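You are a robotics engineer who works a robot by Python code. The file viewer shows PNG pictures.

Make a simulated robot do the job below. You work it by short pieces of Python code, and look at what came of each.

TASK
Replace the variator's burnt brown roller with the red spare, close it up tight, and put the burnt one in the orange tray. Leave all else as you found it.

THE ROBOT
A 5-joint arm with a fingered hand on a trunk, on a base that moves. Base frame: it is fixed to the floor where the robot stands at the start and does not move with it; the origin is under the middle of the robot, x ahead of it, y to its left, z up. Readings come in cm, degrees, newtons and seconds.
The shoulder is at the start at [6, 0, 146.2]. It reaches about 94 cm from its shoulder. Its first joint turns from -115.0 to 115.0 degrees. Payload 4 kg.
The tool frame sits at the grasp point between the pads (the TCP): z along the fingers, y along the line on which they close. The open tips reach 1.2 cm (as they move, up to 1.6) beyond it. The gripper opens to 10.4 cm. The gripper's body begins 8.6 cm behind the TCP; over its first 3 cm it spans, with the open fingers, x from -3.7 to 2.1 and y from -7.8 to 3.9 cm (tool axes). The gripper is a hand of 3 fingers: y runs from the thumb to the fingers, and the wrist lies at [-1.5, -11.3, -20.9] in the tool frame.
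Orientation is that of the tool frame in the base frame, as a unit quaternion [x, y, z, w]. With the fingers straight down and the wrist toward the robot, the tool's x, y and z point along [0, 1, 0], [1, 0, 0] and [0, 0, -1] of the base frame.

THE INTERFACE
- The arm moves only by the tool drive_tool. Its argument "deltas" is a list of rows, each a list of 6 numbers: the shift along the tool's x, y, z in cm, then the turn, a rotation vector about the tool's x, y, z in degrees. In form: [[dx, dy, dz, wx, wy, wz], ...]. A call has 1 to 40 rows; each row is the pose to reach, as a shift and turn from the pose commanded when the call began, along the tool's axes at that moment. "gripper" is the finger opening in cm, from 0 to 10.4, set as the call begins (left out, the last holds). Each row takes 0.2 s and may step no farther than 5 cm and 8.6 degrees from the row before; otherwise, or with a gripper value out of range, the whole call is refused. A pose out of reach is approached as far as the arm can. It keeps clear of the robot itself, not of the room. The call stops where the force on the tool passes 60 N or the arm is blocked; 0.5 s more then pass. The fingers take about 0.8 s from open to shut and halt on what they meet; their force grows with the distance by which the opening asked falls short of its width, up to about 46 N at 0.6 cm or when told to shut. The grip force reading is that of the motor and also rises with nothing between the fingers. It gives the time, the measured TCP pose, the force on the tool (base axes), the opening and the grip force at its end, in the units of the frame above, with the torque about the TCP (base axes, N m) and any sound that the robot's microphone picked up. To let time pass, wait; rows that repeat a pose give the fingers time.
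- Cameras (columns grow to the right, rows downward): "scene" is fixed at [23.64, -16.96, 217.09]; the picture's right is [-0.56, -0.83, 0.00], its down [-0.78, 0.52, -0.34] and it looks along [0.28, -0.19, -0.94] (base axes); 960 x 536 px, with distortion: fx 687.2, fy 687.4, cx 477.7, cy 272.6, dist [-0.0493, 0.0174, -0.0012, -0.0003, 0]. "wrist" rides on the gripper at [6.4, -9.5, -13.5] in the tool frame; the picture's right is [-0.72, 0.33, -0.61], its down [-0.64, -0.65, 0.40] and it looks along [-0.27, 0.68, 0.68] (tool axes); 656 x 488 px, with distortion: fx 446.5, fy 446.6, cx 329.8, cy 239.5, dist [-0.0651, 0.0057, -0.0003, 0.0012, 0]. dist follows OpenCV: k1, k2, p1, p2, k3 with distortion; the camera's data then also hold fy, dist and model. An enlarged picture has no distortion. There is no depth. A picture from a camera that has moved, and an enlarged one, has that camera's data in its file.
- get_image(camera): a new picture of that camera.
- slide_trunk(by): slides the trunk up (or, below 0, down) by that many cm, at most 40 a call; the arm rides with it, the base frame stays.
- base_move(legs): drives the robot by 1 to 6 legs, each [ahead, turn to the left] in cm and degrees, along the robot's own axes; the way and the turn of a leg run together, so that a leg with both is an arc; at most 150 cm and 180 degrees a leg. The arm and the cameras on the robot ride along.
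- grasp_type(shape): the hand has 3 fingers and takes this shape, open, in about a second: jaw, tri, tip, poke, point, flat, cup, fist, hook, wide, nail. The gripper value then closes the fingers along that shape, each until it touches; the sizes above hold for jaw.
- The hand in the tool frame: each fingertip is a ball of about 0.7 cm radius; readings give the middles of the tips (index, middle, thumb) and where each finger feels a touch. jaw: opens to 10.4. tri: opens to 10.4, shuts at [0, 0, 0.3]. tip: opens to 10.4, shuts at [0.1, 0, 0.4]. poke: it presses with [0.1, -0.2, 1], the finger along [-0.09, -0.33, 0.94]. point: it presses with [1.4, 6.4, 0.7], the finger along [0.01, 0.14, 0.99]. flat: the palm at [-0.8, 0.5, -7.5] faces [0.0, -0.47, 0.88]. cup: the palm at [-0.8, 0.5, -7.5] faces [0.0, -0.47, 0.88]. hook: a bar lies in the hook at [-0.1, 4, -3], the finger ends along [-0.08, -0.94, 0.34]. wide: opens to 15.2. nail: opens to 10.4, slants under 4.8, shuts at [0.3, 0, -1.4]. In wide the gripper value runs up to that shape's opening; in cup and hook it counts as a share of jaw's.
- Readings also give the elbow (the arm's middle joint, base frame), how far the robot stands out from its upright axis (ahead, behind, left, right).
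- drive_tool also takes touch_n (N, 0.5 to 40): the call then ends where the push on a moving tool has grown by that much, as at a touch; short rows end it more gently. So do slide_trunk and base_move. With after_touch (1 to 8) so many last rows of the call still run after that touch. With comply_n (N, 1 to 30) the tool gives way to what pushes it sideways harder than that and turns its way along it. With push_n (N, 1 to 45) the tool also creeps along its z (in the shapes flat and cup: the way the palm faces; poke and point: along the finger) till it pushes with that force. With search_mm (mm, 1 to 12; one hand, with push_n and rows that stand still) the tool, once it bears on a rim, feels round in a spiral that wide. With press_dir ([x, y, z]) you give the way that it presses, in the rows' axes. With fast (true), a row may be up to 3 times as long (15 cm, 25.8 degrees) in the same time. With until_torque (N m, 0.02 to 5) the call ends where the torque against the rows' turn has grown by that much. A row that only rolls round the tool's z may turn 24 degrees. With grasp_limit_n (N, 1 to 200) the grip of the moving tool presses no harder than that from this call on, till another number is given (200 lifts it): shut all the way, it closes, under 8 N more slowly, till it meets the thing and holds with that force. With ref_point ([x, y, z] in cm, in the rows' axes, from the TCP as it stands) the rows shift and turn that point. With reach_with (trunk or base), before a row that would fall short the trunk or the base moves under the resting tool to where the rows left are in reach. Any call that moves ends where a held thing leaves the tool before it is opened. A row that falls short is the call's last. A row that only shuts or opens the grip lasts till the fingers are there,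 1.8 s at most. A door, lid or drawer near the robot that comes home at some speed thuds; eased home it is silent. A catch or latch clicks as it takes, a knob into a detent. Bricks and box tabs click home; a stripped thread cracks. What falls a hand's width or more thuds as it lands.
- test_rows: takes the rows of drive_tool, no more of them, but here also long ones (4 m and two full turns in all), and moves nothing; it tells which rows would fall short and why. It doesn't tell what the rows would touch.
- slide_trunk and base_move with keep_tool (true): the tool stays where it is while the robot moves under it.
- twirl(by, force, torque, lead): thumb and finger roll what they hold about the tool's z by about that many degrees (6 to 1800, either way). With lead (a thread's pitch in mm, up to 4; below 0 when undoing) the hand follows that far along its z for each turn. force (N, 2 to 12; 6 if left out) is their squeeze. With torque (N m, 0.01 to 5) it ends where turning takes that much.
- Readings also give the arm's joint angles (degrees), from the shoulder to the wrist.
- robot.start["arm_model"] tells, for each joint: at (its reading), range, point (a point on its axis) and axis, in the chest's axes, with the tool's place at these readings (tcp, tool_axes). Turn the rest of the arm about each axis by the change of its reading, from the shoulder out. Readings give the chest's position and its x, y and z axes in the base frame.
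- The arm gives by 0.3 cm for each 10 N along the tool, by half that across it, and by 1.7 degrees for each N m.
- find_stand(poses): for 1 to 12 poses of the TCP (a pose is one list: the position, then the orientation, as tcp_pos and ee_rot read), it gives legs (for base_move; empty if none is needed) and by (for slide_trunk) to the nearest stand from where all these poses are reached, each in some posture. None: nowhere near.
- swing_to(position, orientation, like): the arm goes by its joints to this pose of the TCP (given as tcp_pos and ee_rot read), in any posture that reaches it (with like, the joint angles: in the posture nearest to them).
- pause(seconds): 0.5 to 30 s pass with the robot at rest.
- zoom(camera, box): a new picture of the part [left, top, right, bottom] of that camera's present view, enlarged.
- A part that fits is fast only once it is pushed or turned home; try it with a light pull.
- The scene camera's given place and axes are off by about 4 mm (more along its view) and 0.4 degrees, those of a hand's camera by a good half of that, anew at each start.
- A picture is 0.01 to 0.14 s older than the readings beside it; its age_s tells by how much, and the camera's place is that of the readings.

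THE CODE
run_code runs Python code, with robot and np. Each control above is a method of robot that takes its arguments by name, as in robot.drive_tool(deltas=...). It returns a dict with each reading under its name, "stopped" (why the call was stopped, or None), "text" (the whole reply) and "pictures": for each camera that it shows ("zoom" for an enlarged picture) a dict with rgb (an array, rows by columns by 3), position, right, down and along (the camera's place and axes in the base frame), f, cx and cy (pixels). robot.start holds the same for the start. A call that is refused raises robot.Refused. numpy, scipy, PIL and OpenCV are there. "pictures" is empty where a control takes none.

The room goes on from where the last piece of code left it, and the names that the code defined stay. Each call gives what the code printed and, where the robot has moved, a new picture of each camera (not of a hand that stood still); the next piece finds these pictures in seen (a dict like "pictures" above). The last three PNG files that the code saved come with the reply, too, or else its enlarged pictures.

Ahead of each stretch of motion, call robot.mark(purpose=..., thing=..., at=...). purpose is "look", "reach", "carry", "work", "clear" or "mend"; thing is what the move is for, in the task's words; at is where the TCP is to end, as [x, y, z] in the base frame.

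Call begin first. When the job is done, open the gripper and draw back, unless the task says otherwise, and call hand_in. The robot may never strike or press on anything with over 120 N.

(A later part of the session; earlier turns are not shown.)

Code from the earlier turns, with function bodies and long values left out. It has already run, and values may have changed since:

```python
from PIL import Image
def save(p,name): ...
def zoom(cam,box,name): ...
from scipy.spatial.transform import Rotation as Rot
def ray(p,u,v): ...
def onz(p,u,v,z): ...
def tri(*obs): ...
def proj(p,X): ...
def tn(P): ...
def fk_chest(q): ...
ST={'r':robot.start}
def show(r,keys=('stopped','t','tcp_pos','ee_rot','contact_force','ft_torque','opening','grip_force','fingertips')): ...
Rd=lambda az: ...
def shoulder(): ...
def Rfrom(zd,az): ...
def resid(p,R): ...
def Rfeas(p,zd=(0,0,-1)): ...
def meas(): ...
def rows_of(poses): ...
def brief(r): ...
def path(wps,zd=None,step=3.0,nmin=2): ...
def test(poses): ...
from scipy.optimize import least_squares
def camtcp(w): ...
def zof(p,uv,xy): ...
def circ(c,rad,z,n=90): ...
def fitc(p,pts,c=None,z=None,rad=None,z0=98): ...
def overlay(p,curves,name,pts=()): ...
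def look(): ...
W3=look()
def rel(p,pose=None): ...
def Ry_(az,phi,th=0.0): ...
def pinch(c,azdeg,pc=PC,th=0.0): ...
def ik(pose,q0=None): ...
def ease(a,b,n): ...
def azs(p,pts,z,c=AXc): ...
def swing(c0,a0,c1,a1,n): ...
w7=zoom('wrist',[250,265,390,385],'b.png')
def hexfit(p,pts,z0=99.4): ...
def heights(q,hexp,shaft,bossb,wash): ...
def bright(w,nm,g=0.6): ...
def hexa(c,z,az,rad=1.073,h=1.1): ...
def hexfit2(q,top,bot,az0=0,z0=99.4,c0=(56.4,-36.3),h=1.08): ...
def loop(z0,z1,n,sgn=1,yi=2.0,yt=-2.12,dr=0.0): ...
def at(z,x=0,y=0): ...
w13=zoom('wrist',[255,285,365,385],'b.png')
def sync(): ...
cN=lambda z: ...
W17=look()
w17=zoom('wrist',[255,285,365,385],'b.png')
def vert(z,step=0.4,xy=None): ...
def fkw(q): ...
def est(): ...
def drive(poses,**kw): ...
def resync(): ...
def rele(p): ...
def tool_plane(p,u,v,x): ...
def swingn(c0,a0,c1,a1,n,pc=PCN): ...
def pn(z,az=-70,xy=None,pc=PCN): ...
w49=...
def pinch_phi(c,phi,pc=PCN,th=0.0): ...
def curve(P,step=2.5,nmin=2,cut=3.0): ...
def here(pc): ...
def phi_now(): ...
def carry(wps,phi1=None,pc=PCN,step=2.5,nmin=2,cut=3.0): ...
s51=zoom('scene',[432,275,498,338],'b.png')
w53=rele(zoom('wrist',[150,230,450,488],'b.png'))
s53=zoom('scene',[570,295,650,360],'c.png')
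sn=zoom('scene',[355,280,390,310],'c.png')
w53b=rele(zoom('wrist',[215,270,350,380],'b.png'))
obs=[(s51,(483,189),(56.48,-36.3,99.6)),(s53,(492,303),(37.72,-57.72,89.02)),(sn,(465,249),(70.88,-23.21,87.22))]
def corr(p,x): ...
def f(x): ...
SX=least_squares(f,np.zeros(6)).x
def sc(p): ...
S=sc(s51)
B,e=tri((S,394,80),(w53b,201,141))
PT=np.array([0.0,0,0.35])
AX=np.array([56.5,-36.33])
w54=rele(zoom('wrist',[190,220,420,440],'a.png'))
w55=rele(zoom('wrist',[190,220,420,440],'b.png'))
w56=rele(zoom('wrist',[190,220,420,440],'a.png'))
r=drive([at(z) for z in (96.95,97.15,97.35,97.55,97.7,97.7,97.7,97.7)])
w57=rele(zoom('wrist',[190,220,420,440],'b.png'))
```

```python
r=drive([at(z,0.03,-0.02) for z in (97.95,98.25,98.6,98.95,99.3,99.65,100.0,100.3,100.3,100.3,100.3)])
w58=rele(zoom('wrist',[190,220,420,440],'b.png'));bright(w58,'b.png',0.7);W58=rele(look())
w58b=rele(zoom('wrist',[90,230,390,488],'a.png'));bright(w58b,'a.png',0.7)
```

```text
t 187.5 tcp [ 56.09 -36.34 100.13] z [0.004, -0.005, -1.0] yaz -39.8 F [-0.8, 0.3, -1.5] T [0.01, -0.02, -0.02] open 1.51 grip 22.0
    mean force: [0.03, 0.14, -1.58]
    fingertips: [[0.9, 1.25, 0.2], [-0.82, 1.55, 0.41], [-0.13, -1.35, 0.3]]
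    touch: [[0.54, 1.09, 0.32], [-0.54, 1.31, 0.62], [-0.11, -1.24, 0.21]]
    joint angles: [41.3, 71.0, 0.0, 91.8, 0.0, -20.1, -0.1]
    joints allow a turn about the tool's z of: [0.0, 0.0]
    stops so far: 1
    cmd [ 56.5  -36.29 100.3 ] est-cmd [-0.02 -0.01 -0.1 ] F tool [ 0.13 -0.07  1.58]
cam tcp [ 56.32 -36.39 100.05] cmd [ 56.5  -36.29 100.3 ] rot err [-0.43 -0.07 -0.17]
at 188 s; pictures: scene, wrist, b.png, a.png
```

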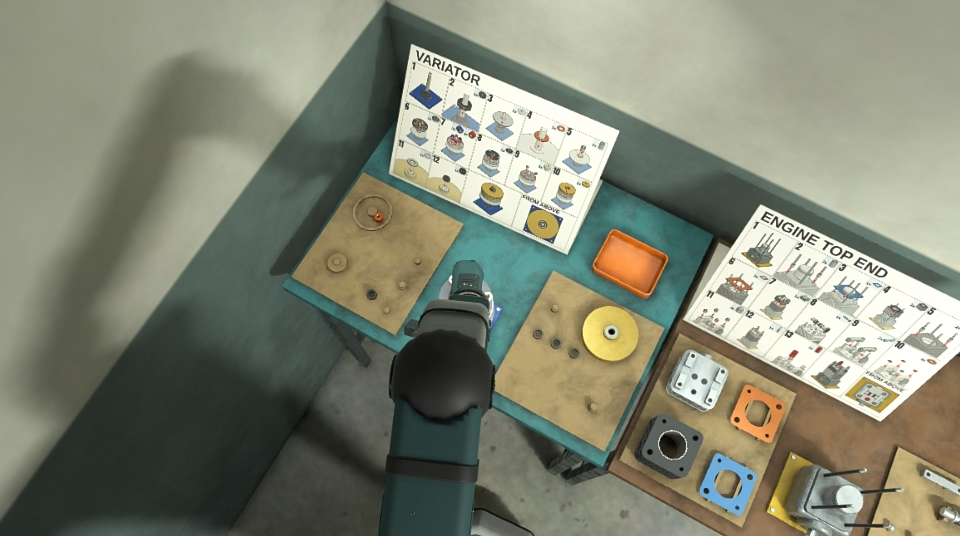

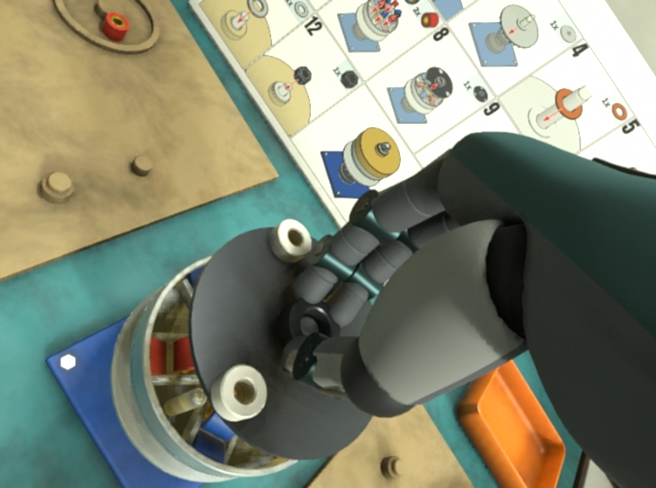

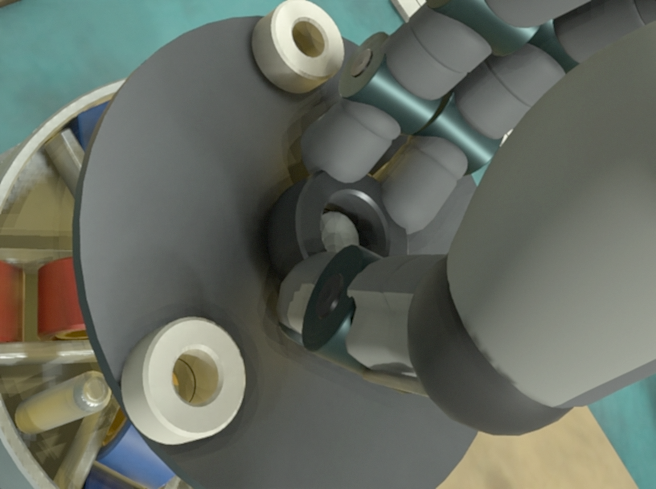

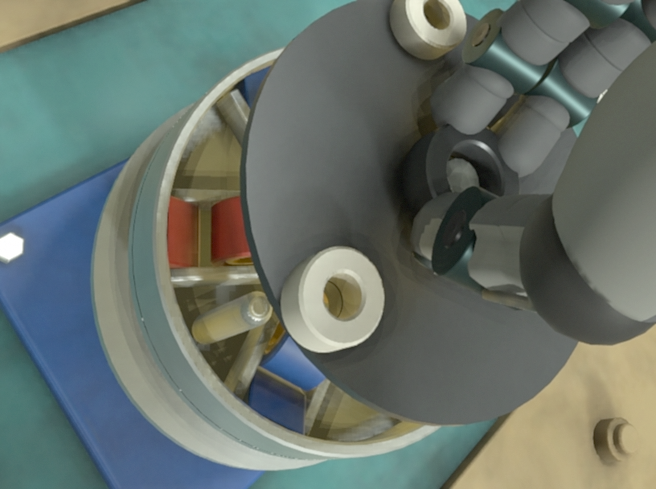

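```python
PLP=np.array([38.0,-41.5])
r=drive(carry([[AX[0],AX[1],104],[45,-39.5,102.5],[PLP[0],PLP[1],97],[PLP[0],PLP[1],89.6]],pc=PT,step=2.2))
w59=rele(zoom('wrist',[190,220,420,440],'a.png'));bright(w59,'a.png',0.7)
r=drive(vert(87.0,0.22),touch_n=3.5)
w60=rele(zoom('wrist',[190,220,420,440],'b.png'));bright(w60,'b.png',0.7)
s60=sc(zoom('scene',[432,275,498,338],'c.png'))
```

```text
t 192.0 tcp [ 37.63 -41.47  89.64] z [0.001, -0.002, -1.0] yaz -58.2 F [-0.6, 0.2, -0.9] T [0.0, 0.0, -0.01] open 1.55 grip 22.2
    fingertips: [[0.81, 1.31, 0.3], [-0.97, 1.41, 0.32], [0.09, -1.42, 0.35]]
    touch: [[0.6, 0.96, 0.33], [-0.64, 1.26, 0.68], [0.16, -1.21, 0.28]]
    joint angles: [59.7, 84.1, 0.0, 94.8, 0.0, -35.9, 0.0]
    joints allow a turn about the tool's z of: [0.0, 0.0]
    stops so far: 1
    cmd [ 38.   -41.5   89.95] est-cmd [-0.09  0.1  -0.17] F tool [-0.41 -0.49  0.9 ]
t 195.4 tcp [ 37.66 -41.68  87.3 ] z [0.001, -0.002, -1.0] yaz -58.2 F [0.6, 0.0, -1.2] T [-0.02, 0.03, -0.01] open 1.54 grip 22.1
    fingertips: [[0.81, 1.31, 0.3], [-0.96, 1.46, 0.28], [-0.24, -1.38, 0.17]]
    touch: [[0.58, 0.98, 0.36], [-0.72, 1.22, 0.67], [-0.19, -1.24, 0.32]]
    joint angles: [59.7, 88.2, 0.0, 90.4, 0.0, -35.7, 0.0]
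    joints allow a turn about the tool's z of: [0.0, 0.0]
    stops so far: 1
    stopped in row 14: the force on the tool changed by as much as was asked; the commanded pose now lies on the row's line, as far along as the tool got
    cmd [ 38.   -41.5   87.38] est-cmd [-0.02 -0.    0.  ] F tool [0.51 0.32 1.2 ]
at 195 s; pictures: scene, wrist, a.png, b.png, c.png
```

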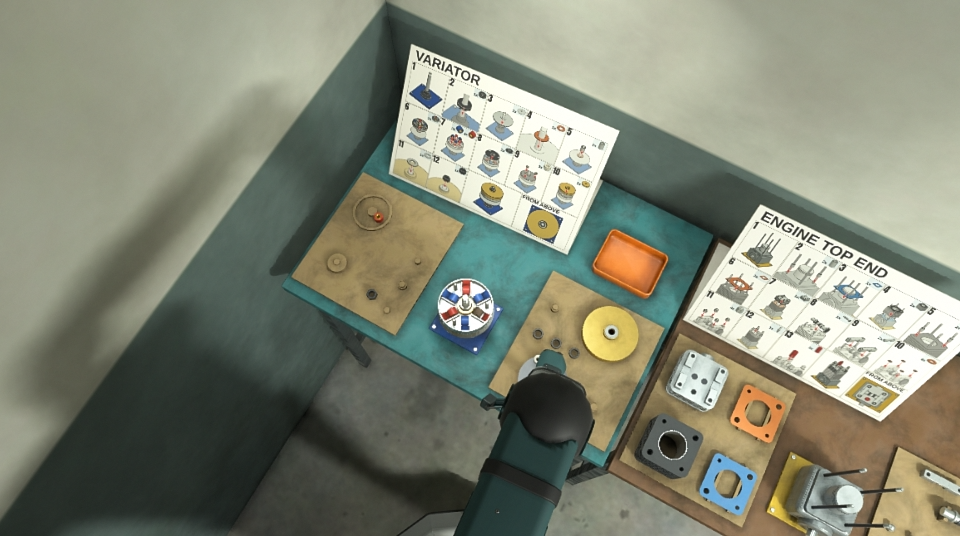

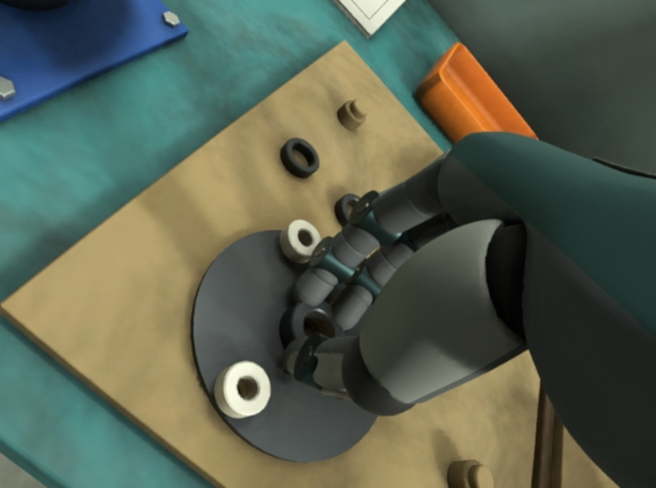

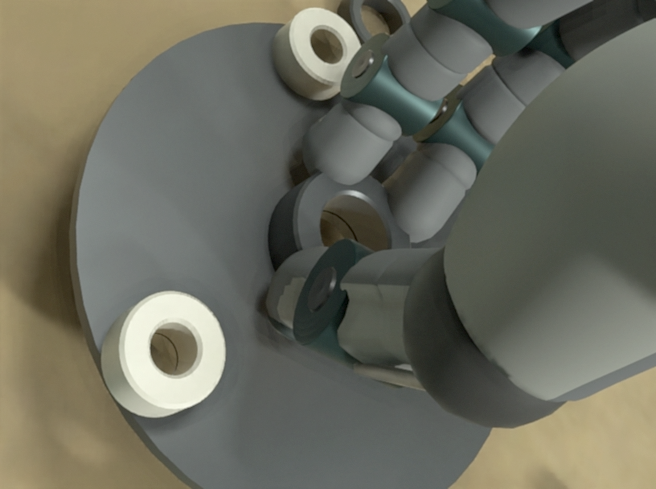

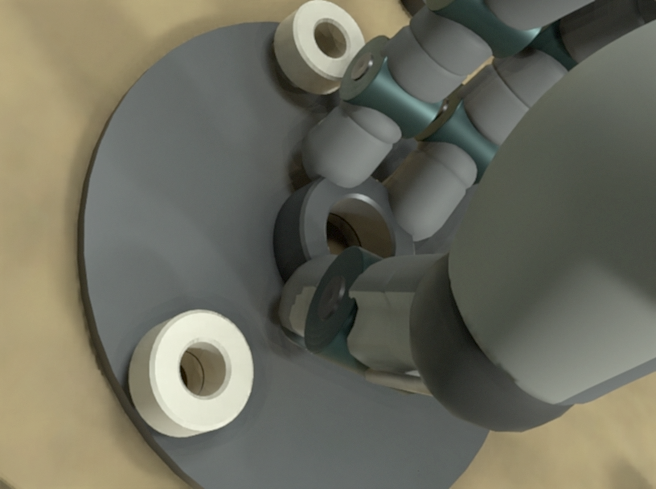

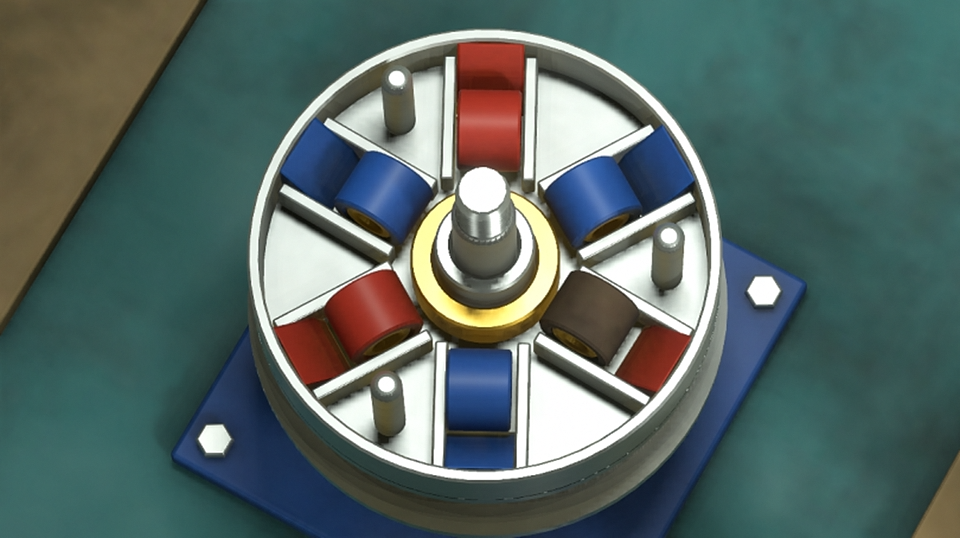

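```python
resync();p0,R0=ST['cmd'];PLREL=(p0.copy(),R0.copy())
robot.mark(purpose='clear',thing="variator's ramp plate",at=(p0+[0,0,3]).round(1).tolist())
r=drive([(p0+[0,0,d],R0) for d in (-0.05,0.0,0.15,0.6,1.4,2.4,3.0)],gripper=3.2)
W61=rele(look());w61=rele(zoom('wrist',[150,240,420,488],'a.png'));bright(w61,'a.png',0.7)
s61=sc(zoom('scene',[458,290,494,324],'b.png'))
s61b=sc(zoom('scene',[432,275,498,338],'c.png'))
```

```text
t 197.8 tcp [ 37.72 -41.53  90.34] z [0.001, -0.002, -1.0] yaz -58.2 F [-0.9, 0.7, 0.1] T [-0.01, 0.01, 0.02] open 3.06 grip 0.0
    fingertips: [[0.78, 2.23, 0.4], [-0.82, 2.27, 0.44], [-0.05, -2.35, 0.21]]
    joint angles: [59.7, 83.1, 0.0, 95.5, 0.0, -35.8, 0.0]
    joints allow a turn about the tool's z of: [0.0, 0.0]
    stops so far: 1
    cmd [ 37.98 -41.5   90.38] est-cmd [ 0.07 -0.12  0.06] F tool [-0.4  -1.07 -0.1 ]
cam tcp [ 37.93 -41.43  90.25] cmd [ 37.98 -41.5   90.38] rot err [-0.13  0.07 -0.07]
at 198 s; pictures: scene, wrist, a.png, b.png, c.png
```

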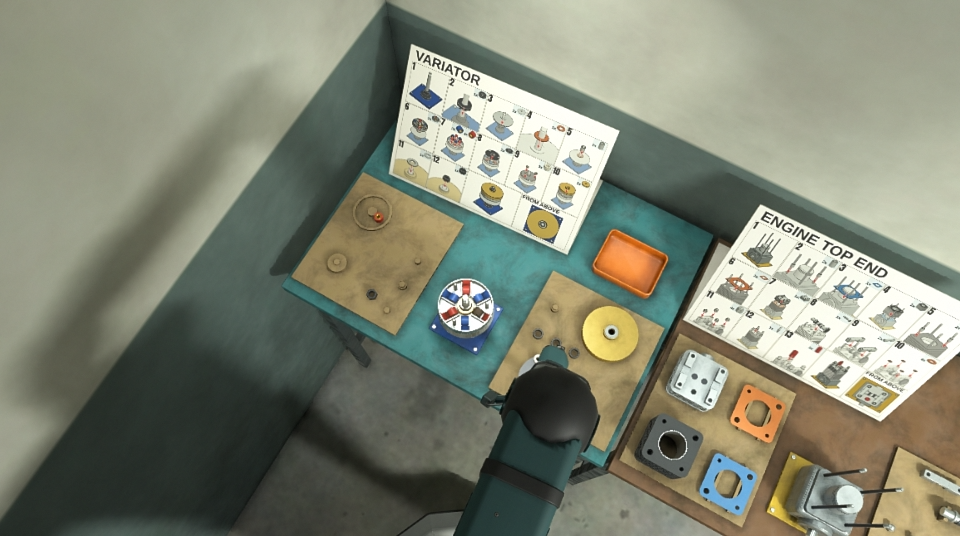

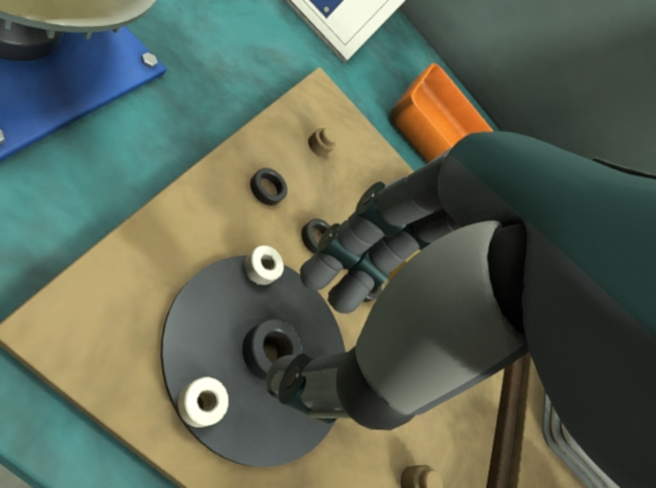

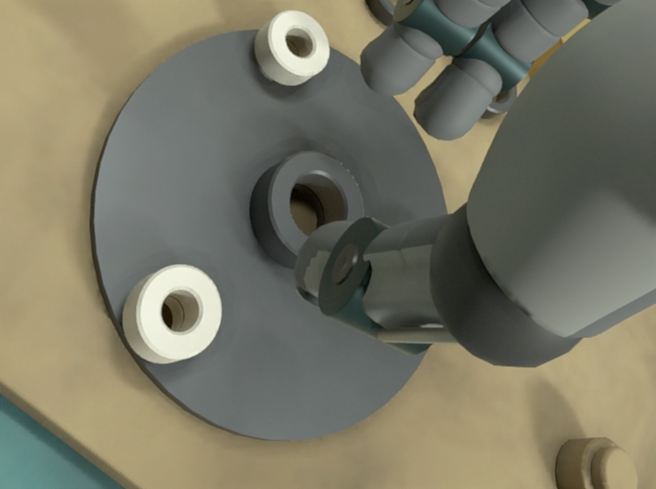

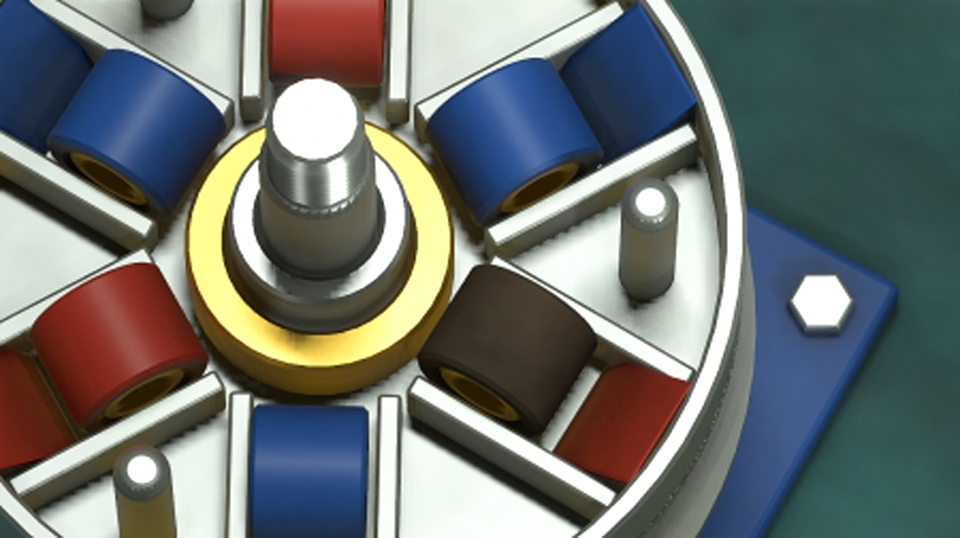

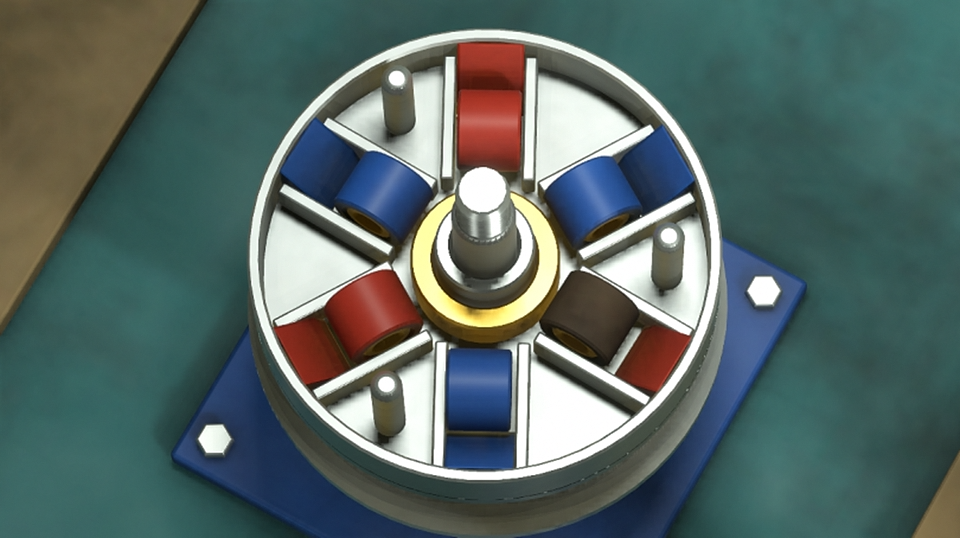

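```python
A0=np.array([56.48,-36.3])
print('rib top z',zof(s61,(320.5,245.8),A0))
print('brass top',fitc(s61,[(189,240),(215,165),(425,165),(452,245),(415,330),(322,366),(225,328)],c=A0,z0=94.5))
print('sleeve top',fitc(s61,[(231,215),(260,155),(385,155),(411,218),(385,278),(322,303),(255,275)],c=A0,z0=95.5))
print('rim top',fitc(s61b,[(248,250),(285,135),(480,30),(620,78),(722,250),(660,405),(485,483),(310,405)],c=A0,z0=95))
pins=[onz(s61b,*uv,96.65) for uv in ((397,77),(669,235),(386,384))];print(pins,np.mean(pins,0))
print('floor',zof(s61,(646,274),onz(s61,649,202,96.65)[:2]))
def pol(P): d=np.array(P)[:2]-A0;return round(float(np.linalg.norm(d)),2),round(float(np.degrees(np.arctan2(d[1],d[0]))),1)
print([pol(p) for p in pins])
ZR=zof(s61,(320.5,245.8),A0)[0]
for uv in ((413,385),(421,377),(613,492),(603,506),(497,257),(694,371),(689,385)): print(uv,onz(s61,*uv,ZR),pol(onz(s61,*uv,ZR)))
# rollers: silhouette corners
def cyl(c,az,R=0.92,L=1.4,n=60):
    a=np.array([np.cos(np.radians(az)),np.sin(np.radians(az)),0]);b=np.array([-a[1],a[0],0]);t=np.linspace(0,2*np.pi,n)[:,None]
    ring=R*(np.cos(t)*b+np.sin(t)*np.array([0,0,1.]));c=np.array(c,float)
    return [c+ring+a*L/2,c+ring-a*L/2]
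cen=[(490,131),(593,202),(589,317),(479,390),(375,316),(383,199)]
m=np.mean(cen,0);zc_=zof(s61b,m,A0);print('roller centre z',zc_)
for uv in cen: print(onz(s61b,*uv,zc_[0]),pol(onz(s61b,*uv,zc_[0])))
cs=[]
for k in range(6):
    az=-154.8+60*k;c=np.r_[A0+2.72*np.array([np.cos(np.radians(az)),np.sin(np.radians(az))]),zc_[0]];cs+=cyl(c,az+90)
overlay(s61,cs,'b.png')
```

```text
rib top z (np.float64(94.4335794235371), np.float64(0.03332181035287817))
brass top (array([ 56.48, -36.3 ]), 94.65, 1.603, 0.04)
sleeve top (array([ 56.48, -36.3 ]), 95.61, 1.089, 0.057)
rim top (array([ 56.48, -36.3 ]), 94.92, 5.148, 0.102)
[array([ 60.43, -36.68,  96.65]), array([ 54.15, -39.58,  96.65]), array([ 54.75, -32.68,  96.65])] [ 56.44 -36.31  96.65]
floor (np.float64(93.6977564051632), np.float64(0.006021278459454263))
[(3.97, -5.5), (4.03, -125.4), (4.01, 115.5)]
(413, 385) [ 54.37 -36.29  94.43] (2.11, 179.6)
(421, 377) [ 54.4  -36.42  94.43] (2.09, -176.6)
(613, 492) [ 51.9  -37.55  94.43] (4.75, -164.8)
(603, 506) [ 51.82 -37.35  94.43] (4.78, -167.3)
(497, 257) [ 55.15 -38.04  94.43] (2.19, -127.5)
(694, 371) [ 52.61 -39.22  94.43] (4.85, -143.0)
(689, 385) [ 52.5  -39.07  94.43] (4.85, -145.2)
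roller centre z (np.float64(94.51658993383514), np.float64(0.017231266081776518))
[ 58.88 -38.05  94.52] (2.97, -36.1)
[ 56.24 -39.02  94.52] (2.73, -95.0)
[ 54.1  -37.48  94.52] (2.65, -153.7)
[ 54.06 -34.57  94.52] (2.98, 144.4)
[ 56.73 -33.6   94.52] (2.71, 84.8)
[ 58.87 -35.22  94.52] (2.63, 24.3)
at 198 s; pictures: b.png
```

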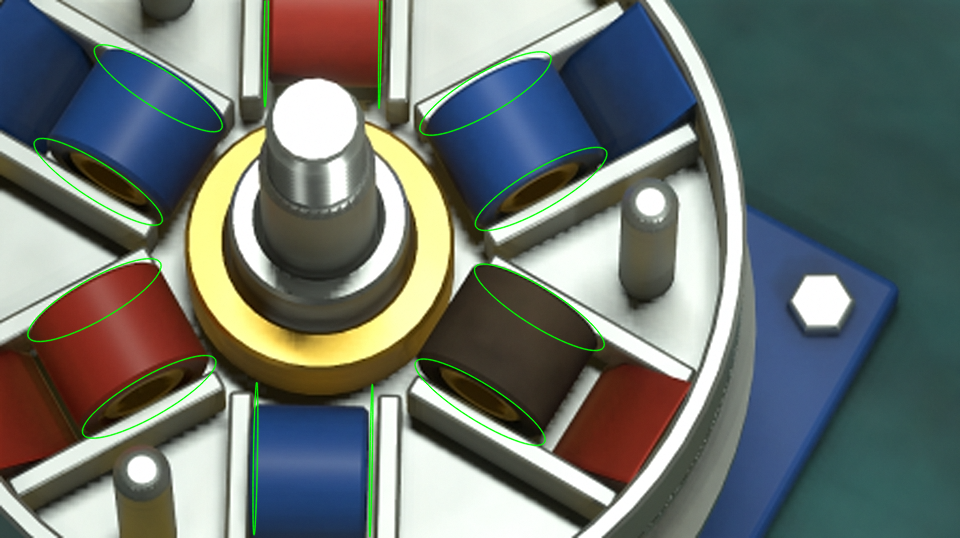

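```python
def rep(nm,p,uv,tip,hw):
    for h in hw:
        X=tool_plane(p,*uv,tip[0]+h);d=X[1:]-np.array(tip[1:]);print(nm,h,X,'len %.2f slant from vertical %.0f'%(np.linalg.norm(d),np.degrees(np.arctan2(abs(d[0]),-d[1]))))
hw=(0.8,0.95,1.1)
rep('thumb tip1.9',w17,(283,340),(-0.04,-1.5,0.36),hw)
rep('thumb tip2.6',w13,(242,420),(0.13,-2.02,0.23),hw)
rep('thumb tri3.6',w54,(300,362),(-0.02,-2.59,0.2),hw)
rep('thumb nail3.6',w53,(298,350),(0.13,-2.7,-1.54),hw)
rep('thumb nail2.9',w49,(198,470),(0.39,-2.08,-1.49),hw)
hw=(0.6,0.75,0.9)
rep('index tri3.6',w54,(385,30),(0.77,2.53,0.48),hw)
rep('index tri2.6',w56,(365,60),(0.91,1.31,0.3),hw)
rep('index nail2.9',w49,(388,12),(0.4,1.8,-1.35),hw)
rep('index tip',w7,(376,8),(0.03,1.29,0.47),hw)
for nm,w in (('a.png',W3),('b.png',W17)):
    im=Image.fromarray(np.array(w['rgb']).astype(np.uint8)).crop((250,170,450,440)).resize((800,1080),Image.LANCZOS);bright({'rgb':np.array(im)},nm,0.5)
```

```text
thumb tip1.9 0.8 [ 0.76 -2.38 -1.54] len 2.09 slant from vertical 25
thumb tip1.9 0.95 [ 0.91 -2.57 -1.86] len 2.46 slant from vertical 26
thumb tip1.9 1.1 [ 1.06 -2.76 -2.17] len 2.83 slant from vertical 26
thumb tip2.6 0.8 [ 0.93 -3.19 -1.83] len 2.37 slant from vertical 30
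thumb tip2.6 0.95 [ 1.08 -3.36 -2.15] len 2.73 slant from vertical 29
thumb tip2.6 1.1 [ 1.23 -3.53 -2.47] len 3.09 slant from vertical 29
thumb tri3.6 0.8 [ 0.78 -3.59 -1.87] len 2.30 slant from vertical 26
thumb tri3.6 0.95 [ 0.93 -3.75 -2.18] len 2.65 slant from vertical 26
thumb tri3.6 1.1 [ 1.08 -3.91 -2.49] len 3.00 slant from vertical 26
thumb nail3.6 0.8 [ 0.93 -4.89 -2.52] len 2.40 slant from vertical 66
thumb nail3.6 0.95 [ 1.08 -5.02 -2.82] len 2.65 slant from vertical 61
thumb nail3.6 1.1 [ 1.23 -5.14 -3.12] len 2.91 slant from vertical 57
thumb nail2.9 0.8 [ 1.19 -4.28 -2.54] len 2.44 slant from vertical 64
thumb nail2.9 0.95 [ 1.34 -4.43 -2.86] len 2.72 slant from vertical 60
thumb nail2.9 1.1 [ 1.49 -4.58 -3.18] len 3.02 slant from vertical 56
index tri3.6 0.6 [ 1.37  3.77 -0.56] len 1.62 slant from vertical 50
index tri3.6 0.75 [ 1.52  3.38 -0.95] len 1.66 slant from vertical 31
index tri3.6 0.9 [ 1.67  2.98 -1.33] len 1.87 slant from vertical 14
index tri2.6 0.6 [ 1.51  2.67 -0.7 ] len 1.69 slant from vertical 54
index tri2.6 0.75 [ 1.66  2.3  -1.09] len 1.71 slant from vertical 35
index tri2.6 0.9 [ 1.81  1.92 -1.48] len 1.89 slant from vertical 19
index nail2.9 0.6 [ 1.    3.37 -1.72] len 1.61 slant from vertical 77
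index nail2.9 0.75 [ 1.15  3.01 -2.05] len 1.40 slant from vertical 60
index nail2.9 0.9 [ 1.3   2.65 -2.38] len 1.33 slant from vertical 40
index tip 0.6 [ 0.63  2.39 -0.53] len 1.49 slant from vertical 48
index tip 0.75 [ 0.78  2.08 -0.86] len 1.55 slant from vertical 31
index tip 0.9 [ 0.93  1.77 -1.2 ] len 1.74 slant from vertical 16
at 198 s; pictures: a.png, b.png
```

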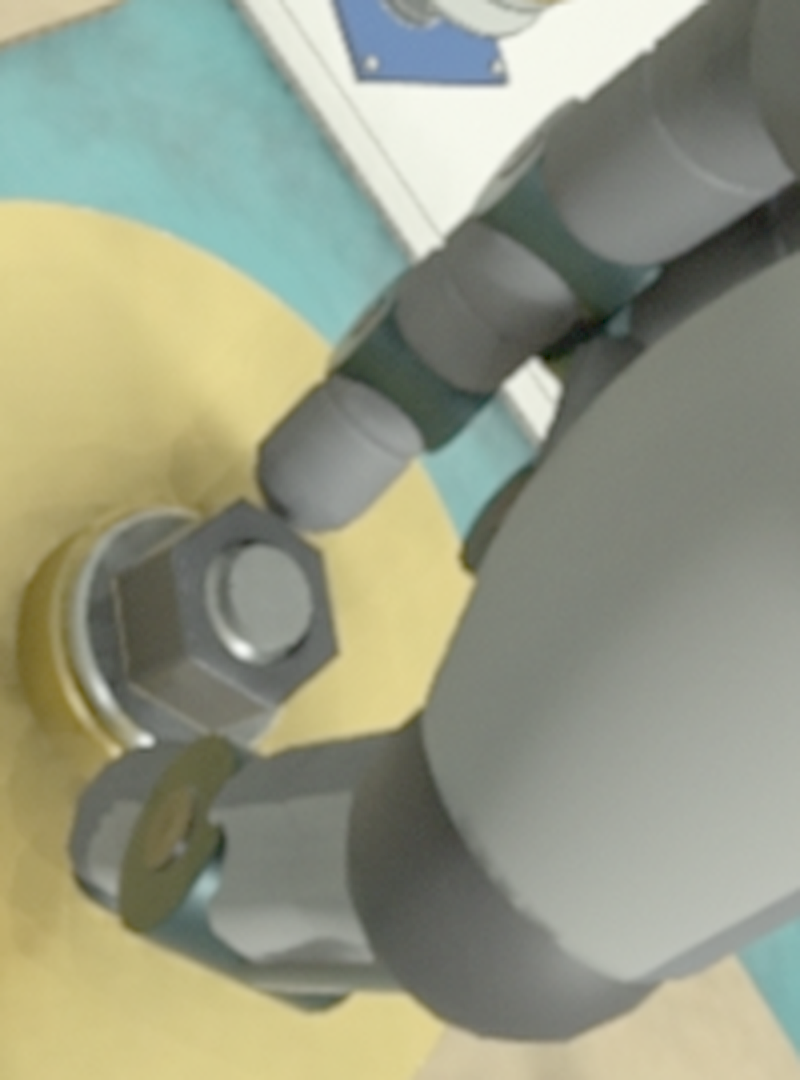

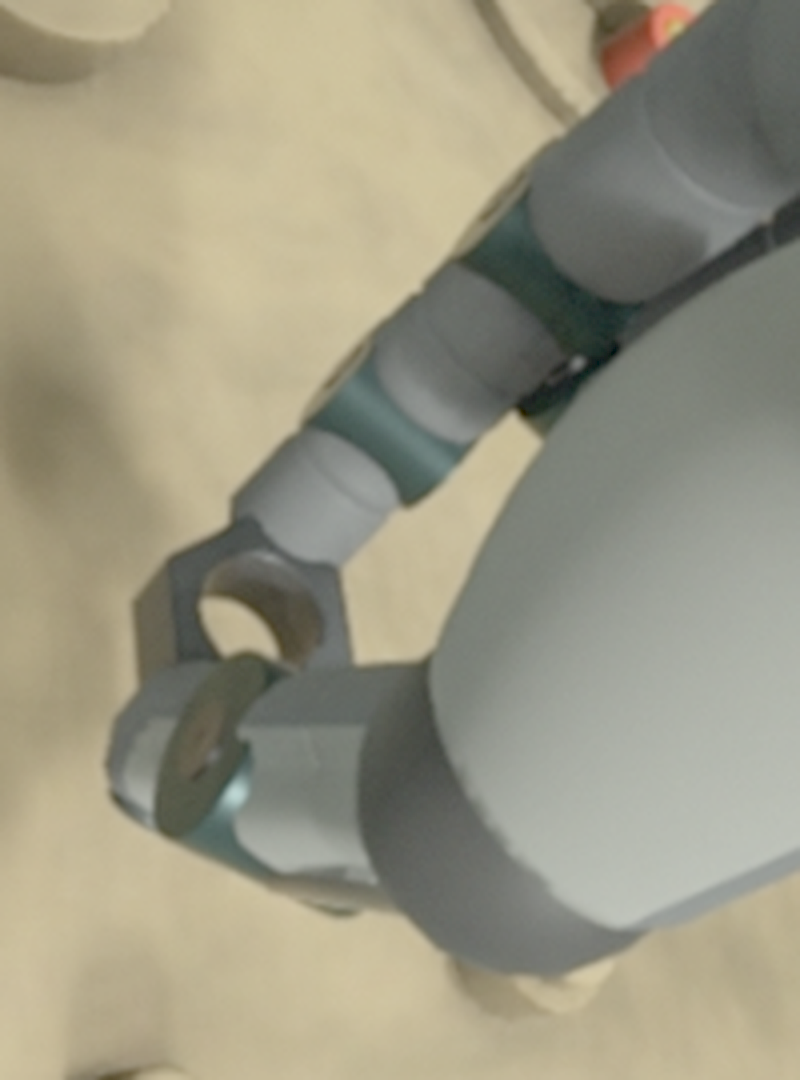

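```python
PCT=np.array([0.03,-0.04,0.35])
PIN=np.array([54.17,-39.58])
robot.mark(purpose='reach',thing="guide pin of the variator's sheave",at=[PIN[0],PIN[1],96.6])
r=robot.grasp_type(shape='tip');ST['r']=r
r=drive(carry([[39,-41.4,97],[47,-40.5,101],[PIN[0],PIN[1],98.6]],phi1=0,pc=PCT,step=3.0),gripper=2.0)
W62=rele(look());w62=rele(zoom('wrist',[150,190,420,440],'a.png'))
def rollers(az0,rs=(2.65,2.73,2.97,2.63,2.71,2.98)):
    cs=[]
    for k in range(6):
        az=az0+60*k;c=np.r_[A0+rs[k]*np.array([np.cos(np.radians(az)),np.sin(np.radians(az))]),94.52];cs+=cyl(c,az+90,R=0.87)
    return cs
bright(w62,'b.png',0.8)
overlay(w62,rollers(-154.8)+[circ(p,0.18,96.65) for p in pins]+[circ(A0,0.5,99.6),circ(A0,5.15,94.92)],'a.png')
```

```text
t 201.5 tcp [ 53.92 -39.88  98.84] z [0.001, -0.002, -1.0] yaz -43.7 F [0.3, 0.5, 0.2] T [0.0, 0.0, -0.01] open 1.83 grip 0.1
    fingertips: [[-0.05, 1.67, 0.44], [-0.86, -0.41, -4.69], [-0.06, -1.85, 0.31]]
    joint angles: [45.2, 73.2, 0.0, 89.1, 0.0, -19.4, 0.0]
    joints allow a turn about the tool's z of: [0.0, 0.0]
    stops so far: 1
    cmd [ 54.18 -39.63  98.95] est-cmd [ 0.07 -0.05  0.05] F tool [ 0.57 -0.13 -0.2 ]
cam tcp [ 54.04 -39.7   98.9 ] cmd [ 54.18 -39.63  98.95] rot err [-0.25  0.09 -0.07]
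at 202 s; pictures: scene, wrist, b.png, a.png
```

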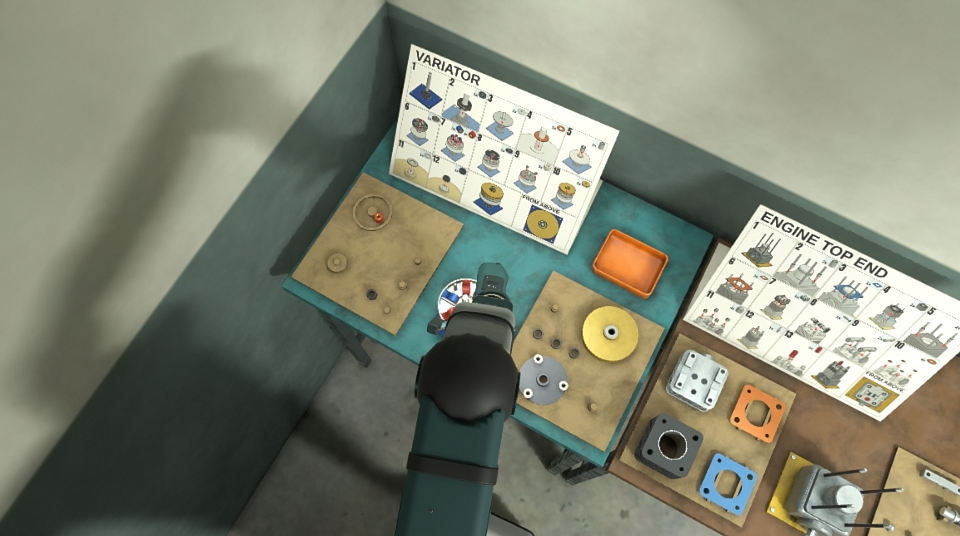

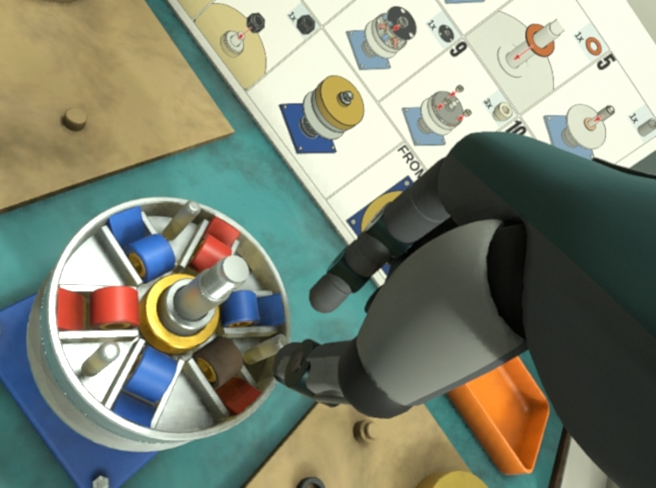

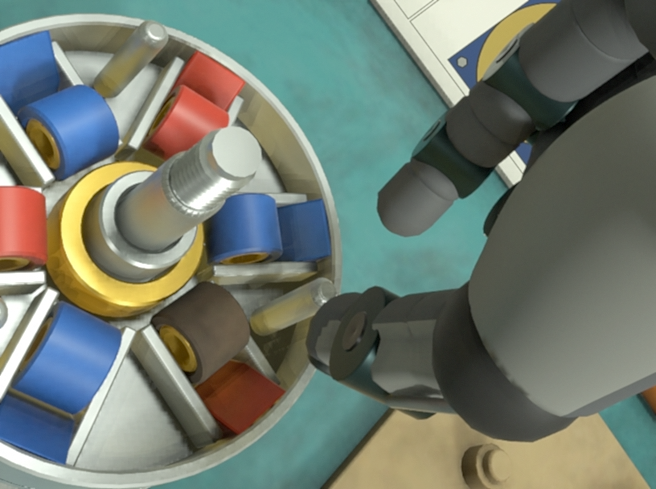

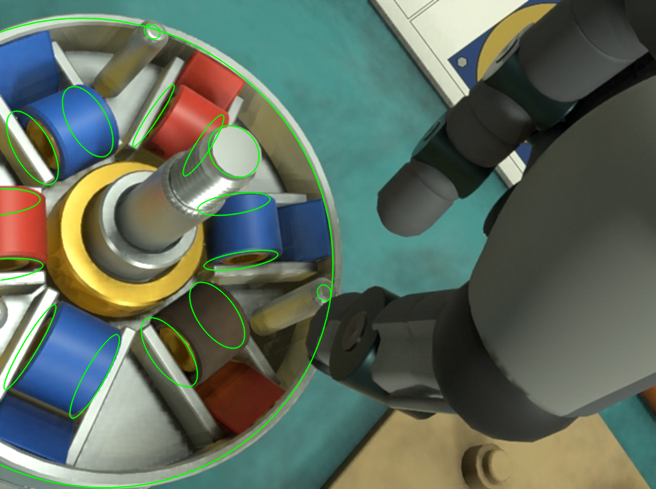

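```python
def pt(c,phi=0): return pinch_phi(c,phi,PCT)
def onarc(az,z=96.3,r=4.0): return np.r_[A0+r*np.array([np.cos(np.radians(az)),np.sin(np.radians(az))]),z]
r=drive([pt(onarc(-125.3,z)) for z in (98.0,97.3,96.7,96.3)],touch_n=4)
r=drive([pt(onarc(-125.3))],gripper=0,grasp_limit_n=6)
robot.mark(purpose='work',thing="variator's sheave",at=pt(onarc(-96))[0].round(1).tolist())
r=drive([pt(onarc(a)) for a in ease(-125.3,-96,10)]+[pt(onarc(-96))],touch_n=4)
W63=rele(look());w63=rele(zoom('wrist',[150,170,420,420],'a.png'));bright(w63,'a.png',0.8)
```

```text
t 202.9 tcp [ 53.92 -39.68  96.47] z [0.001, -0.002, -1.0] yaz -43.8 F [0.6, 0.3, -0.6] T [0.0, -0.01, 0.02] open 1.83 grip 0.0
    fingertips: [[-0.05, 1.67, 0.44], [-0.86, -0.41, -4.69], [-0.06, -1.85, 0.31]]
    joint angles: [45.2, 77.0, 0.0, 85.9, 0.0, -20.1, 0.0]
    joints allow a turn about the tool's z of: [0.0, 0.0]
    stops so far: 1
    cmd [ 54.18 -39.61  96.65] est-cmd [ 0.09 -0.09 -0.02] F tool [0.63 0.23 0.6 ]
t 204.4 tcp [ 53.92 -39.68  96.5 ] z [0.002, -0.004, -1.0] yaz -43.8 F [-0.6, 1.3, -1.3] T [0.0, -0.01, 0.02] open 0.15 grip 5.8
    mean force: [0.13, 0.06, 0.01]
    fingertips: [[0.1, 0.86, 0.34], [-0.89, -0.3, -5.25], [-0.06, -0.9, 0.29]]
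    touch: [[-0.01, 0.45, 0.45], -, [0.03, -0.34, 0.33]]
    joint angles: [45.2, 77.0, 0.0, 85.9, 0.0, -20.1, 0.0]
    joints allow a turn about the tool's z of: [0.0, 0.0]
    stops so far: 1
    cmd [ 54.18 -39.61  96.65] est-cmd [ 0.09 -0.09 -0.02] F tool [ 0.13  0.05 -0.01]
t 206.8 tcp [ 55.86 -40.39  96.41] z [-0.002, 0.006, -1.0] yaz -43.0 F [0.1, -1.0, 1.1] T [0.01, 0.01, 0.01] open 0.24 grip 3.3
    fingertips: [[0.27, 0.77, 0.42], [-0.87, -0.4, -5.4], [0.03, -1.0, 0.29]]
    touch: [[-0.02, 0.27, 0.42], -, [0.02, -0.64, 0.51]]
    joint angles: [44.3, 78.4, 0.0, 81.1, 0.0, -16.2, 0.2]
    joints allow a turn about the tool's z of: [0.0, 0.0]
    stops so far: 1
    cmd [ 56.07 -40.33  96.65] est-cmd [ 0.17  0.08 -0.06] F tool [-0.66  0.76 -1.1 ]
cam tcp [ 56.03 -40.31  96.56] cmd [ 56.07 -40.33  96.65] rot err [0.23 0.05 0.01]
at 207 s; pictures: scene, wrist, a.png
```

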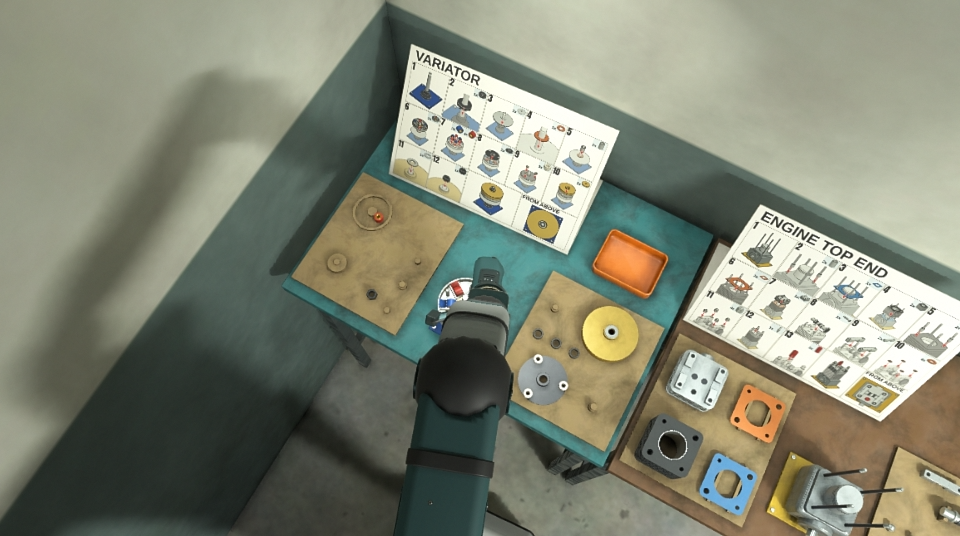

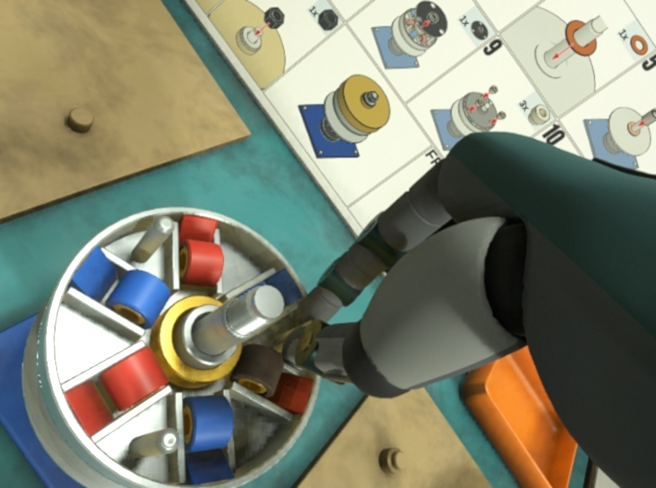

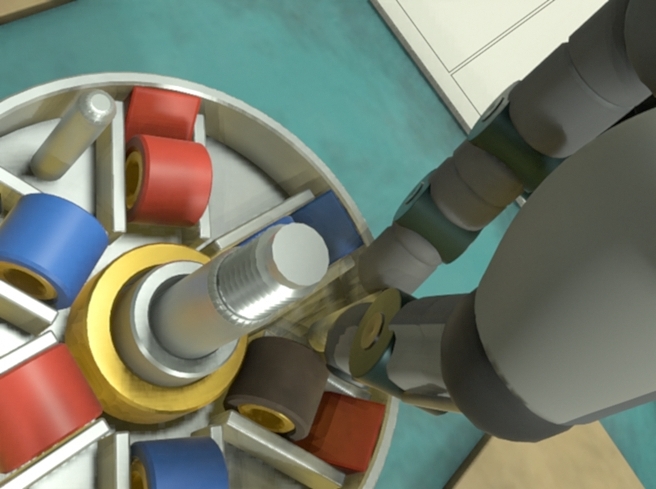

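```python
a=[pol(onz(W63,166,224,96.65)),pol(onz(W63,170,440,96.65)),pol(onz(w63,98,103,96.65))];print(a)
TR=np.mean([a[0][1]-180,a[1][1]-300])+30;print('track az',TR)
def uv2w(u,v,z,tr=None):
    t=np.radians(TR if tr is None else tr);return np.r_[A0+u*np.array([np.cos(t),np.sin(t)])+v*np.array([-np.sin(t),np.cos(t)]),z]
def w2uv(P,tr=None):
    t=np.radians(TR if tr is None else tr);d=np.array(P)[:2]-A0;return np.array([d@[np.cos(t),np.sin(t)],d@[-np.sin(t),np.cos(t)],P[2]])
ps0,phi=pinch(uv2w(2.55,0,95.1),TR+90,PCT);print(phi)
robot.mark(purpose='reach',thing="burnt brown roller",at=ps0[0].round(1).tolist())
p0,R0=ST['cmd']
ps=[(p0,R0),(p0+[0,0,0.5],R0),(p0+[0,0,1.3],R0)];c=ST['cmd'];ST['cmd']=ps[-1]
ps+=carry([onarc(-100,98.1,3.8),uv2w(2.5,0,98.1),uv2w(2.5,0,97.7)],phi1=phi,pc=PCT,step=1.0);ST['cmd']=c
r=drive(ps,gripper=1.9)
W64=rele(look());w64=rele(zoom('wrist',[200,240,380,410],'a.png'));bright(w64,'b.png',0.7)
overlay(w64,rollers(TR)+[circ(onarc(TR+29.5),0.18,96.65),circ(A0,0.5,99.6)],'a.png',[est()[0]+est()[1]@np.array(t) for t in r['fingertips']])
```

```text
[(4.07, 20.4), (3.76, 142.5), (4.11, 20.6)]
track az -128.55
-2.6929903198047365
t 209.5 tcp [ 54.74 -38.29  97.9 ] z [-0.034, -0.032, -0.999] yaz -38.4 F [-0.5, -0.2, 0.4] T [-0.01, 0.01, 0.0] open 1.93 grip 0.1
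    fingertips: [[0.15, 1.63, 0.41], [-0.92, -0.32, -4.71], [0.02, -1.81, 0.31]]
    joint angles: [43.5, 74.4, 0.0, 88.5, 0.0, -19.7, -4.6]
    joints allow a turn about the tool's z of: [0.0, 0.0]
    stops so far: 1
    cmd [ 54.94 -38.29  98.05] est-cmd [-0.04 -0.01 -0.03] F tool [-0.49 -0.27 -0.38]
cam tcp [ 54.74 -38.37  97.99] cmd [ 54.94 -38.29  98.05] rot err [ 0.23  0.01 -0.16]
at 210 s; pictures: scene, wrist, b.png, a.png
```

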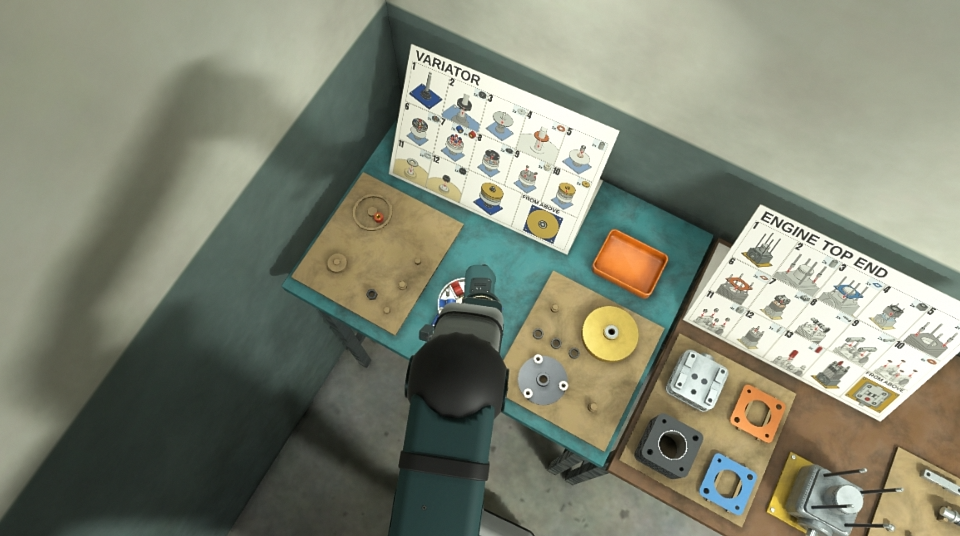

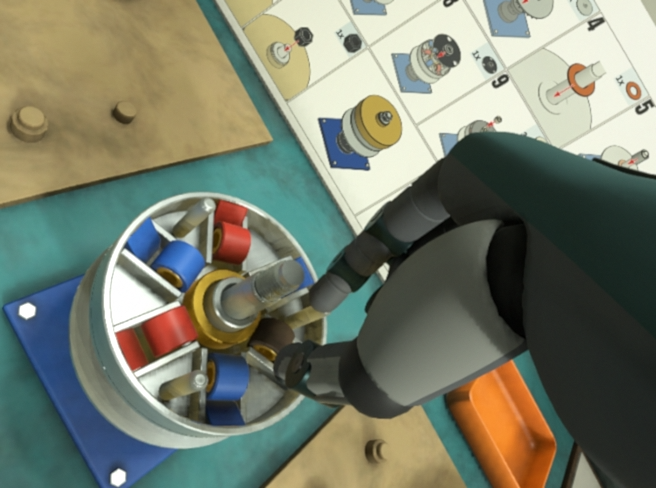

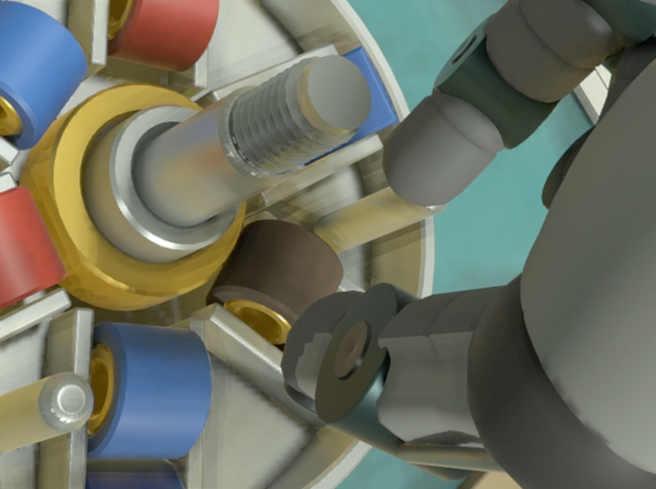

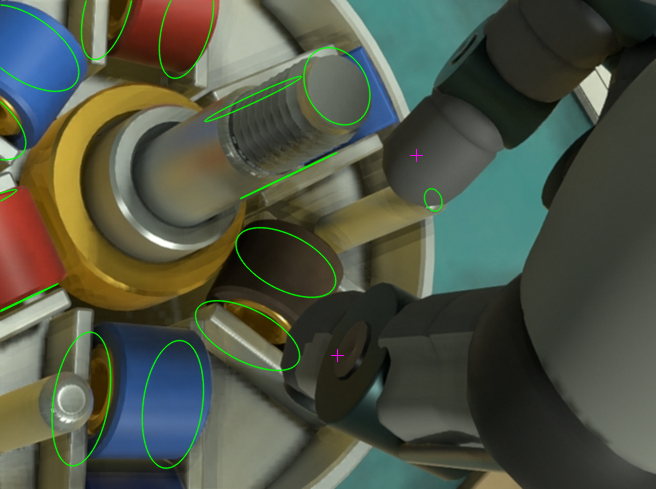

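```python
w64c=rele(zoom('wrist',[100,180,340,410],'c.png'));bright(w64c,'c.png',0.8)
print('shaft',onz(w64,337,92,99.6),'brass',fitc(w64,[(49,175),(75,115),(130,87),(185,100),(65,250),(110,285),(170,288),(220,255)],rad=1.6,z0=94.7),'sleeve',fitc(w64,[(111,165),(130,118),(175,104),(125,220),(170,250),(215,240)],rad=1.09,z0=95.6))
pa=onz(w64,71,398,96.65);pb=onz(W64,208,205,96.65);print(pa,pb,np.linalg.norm(pa-pb),pol(pa),pol(pb))
mid=(pa+pb)[:2]/2;d=(pa-pb)[:2];n_=np.array([-d[1],d[0]])/np.linalg.norm(d);cen_=mid+2.0*n_*np.sign(n_@(A0-mid));print('centre',cen_,'third pin az',np.degrees(np.arctan2(*(cen_-mid)[::-1])))
for uv in ((192,318),(212,304),(283,352),(270,362)): print('rib',w2uv(onz(w64,*uv,94.43)))
print('burnt brass centre',w2uv(onz(w64,256,327,94.52)))
```

```text
shaft [ 56.39 -36.29  99.6 ] brass (array([ 56.61, -36.51]), 94.45, 1.6, 0.072) sleeve (array([ 56.47, -36.39]), 95.57, 1.09, 0.031)
[ 53.42 -34.    96.65] [ 60.14 -34.87  96.65] 6.781569689735306 (3.83, 143.1) (3.94, 21.4)
centre [ 56.53 -36.42] third pin az -97.32523829435208
rib [ 1.77 -0.97 94.43]
rib [ 1.94 -0.6  94.43]
rib [ 3.36 -0.49 94.43]
rib [ 3.24 -0.75 94.43]
burnt brass centre [ 2.72 -0.49 94.52]
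at 210 s; pictures: c.png
```

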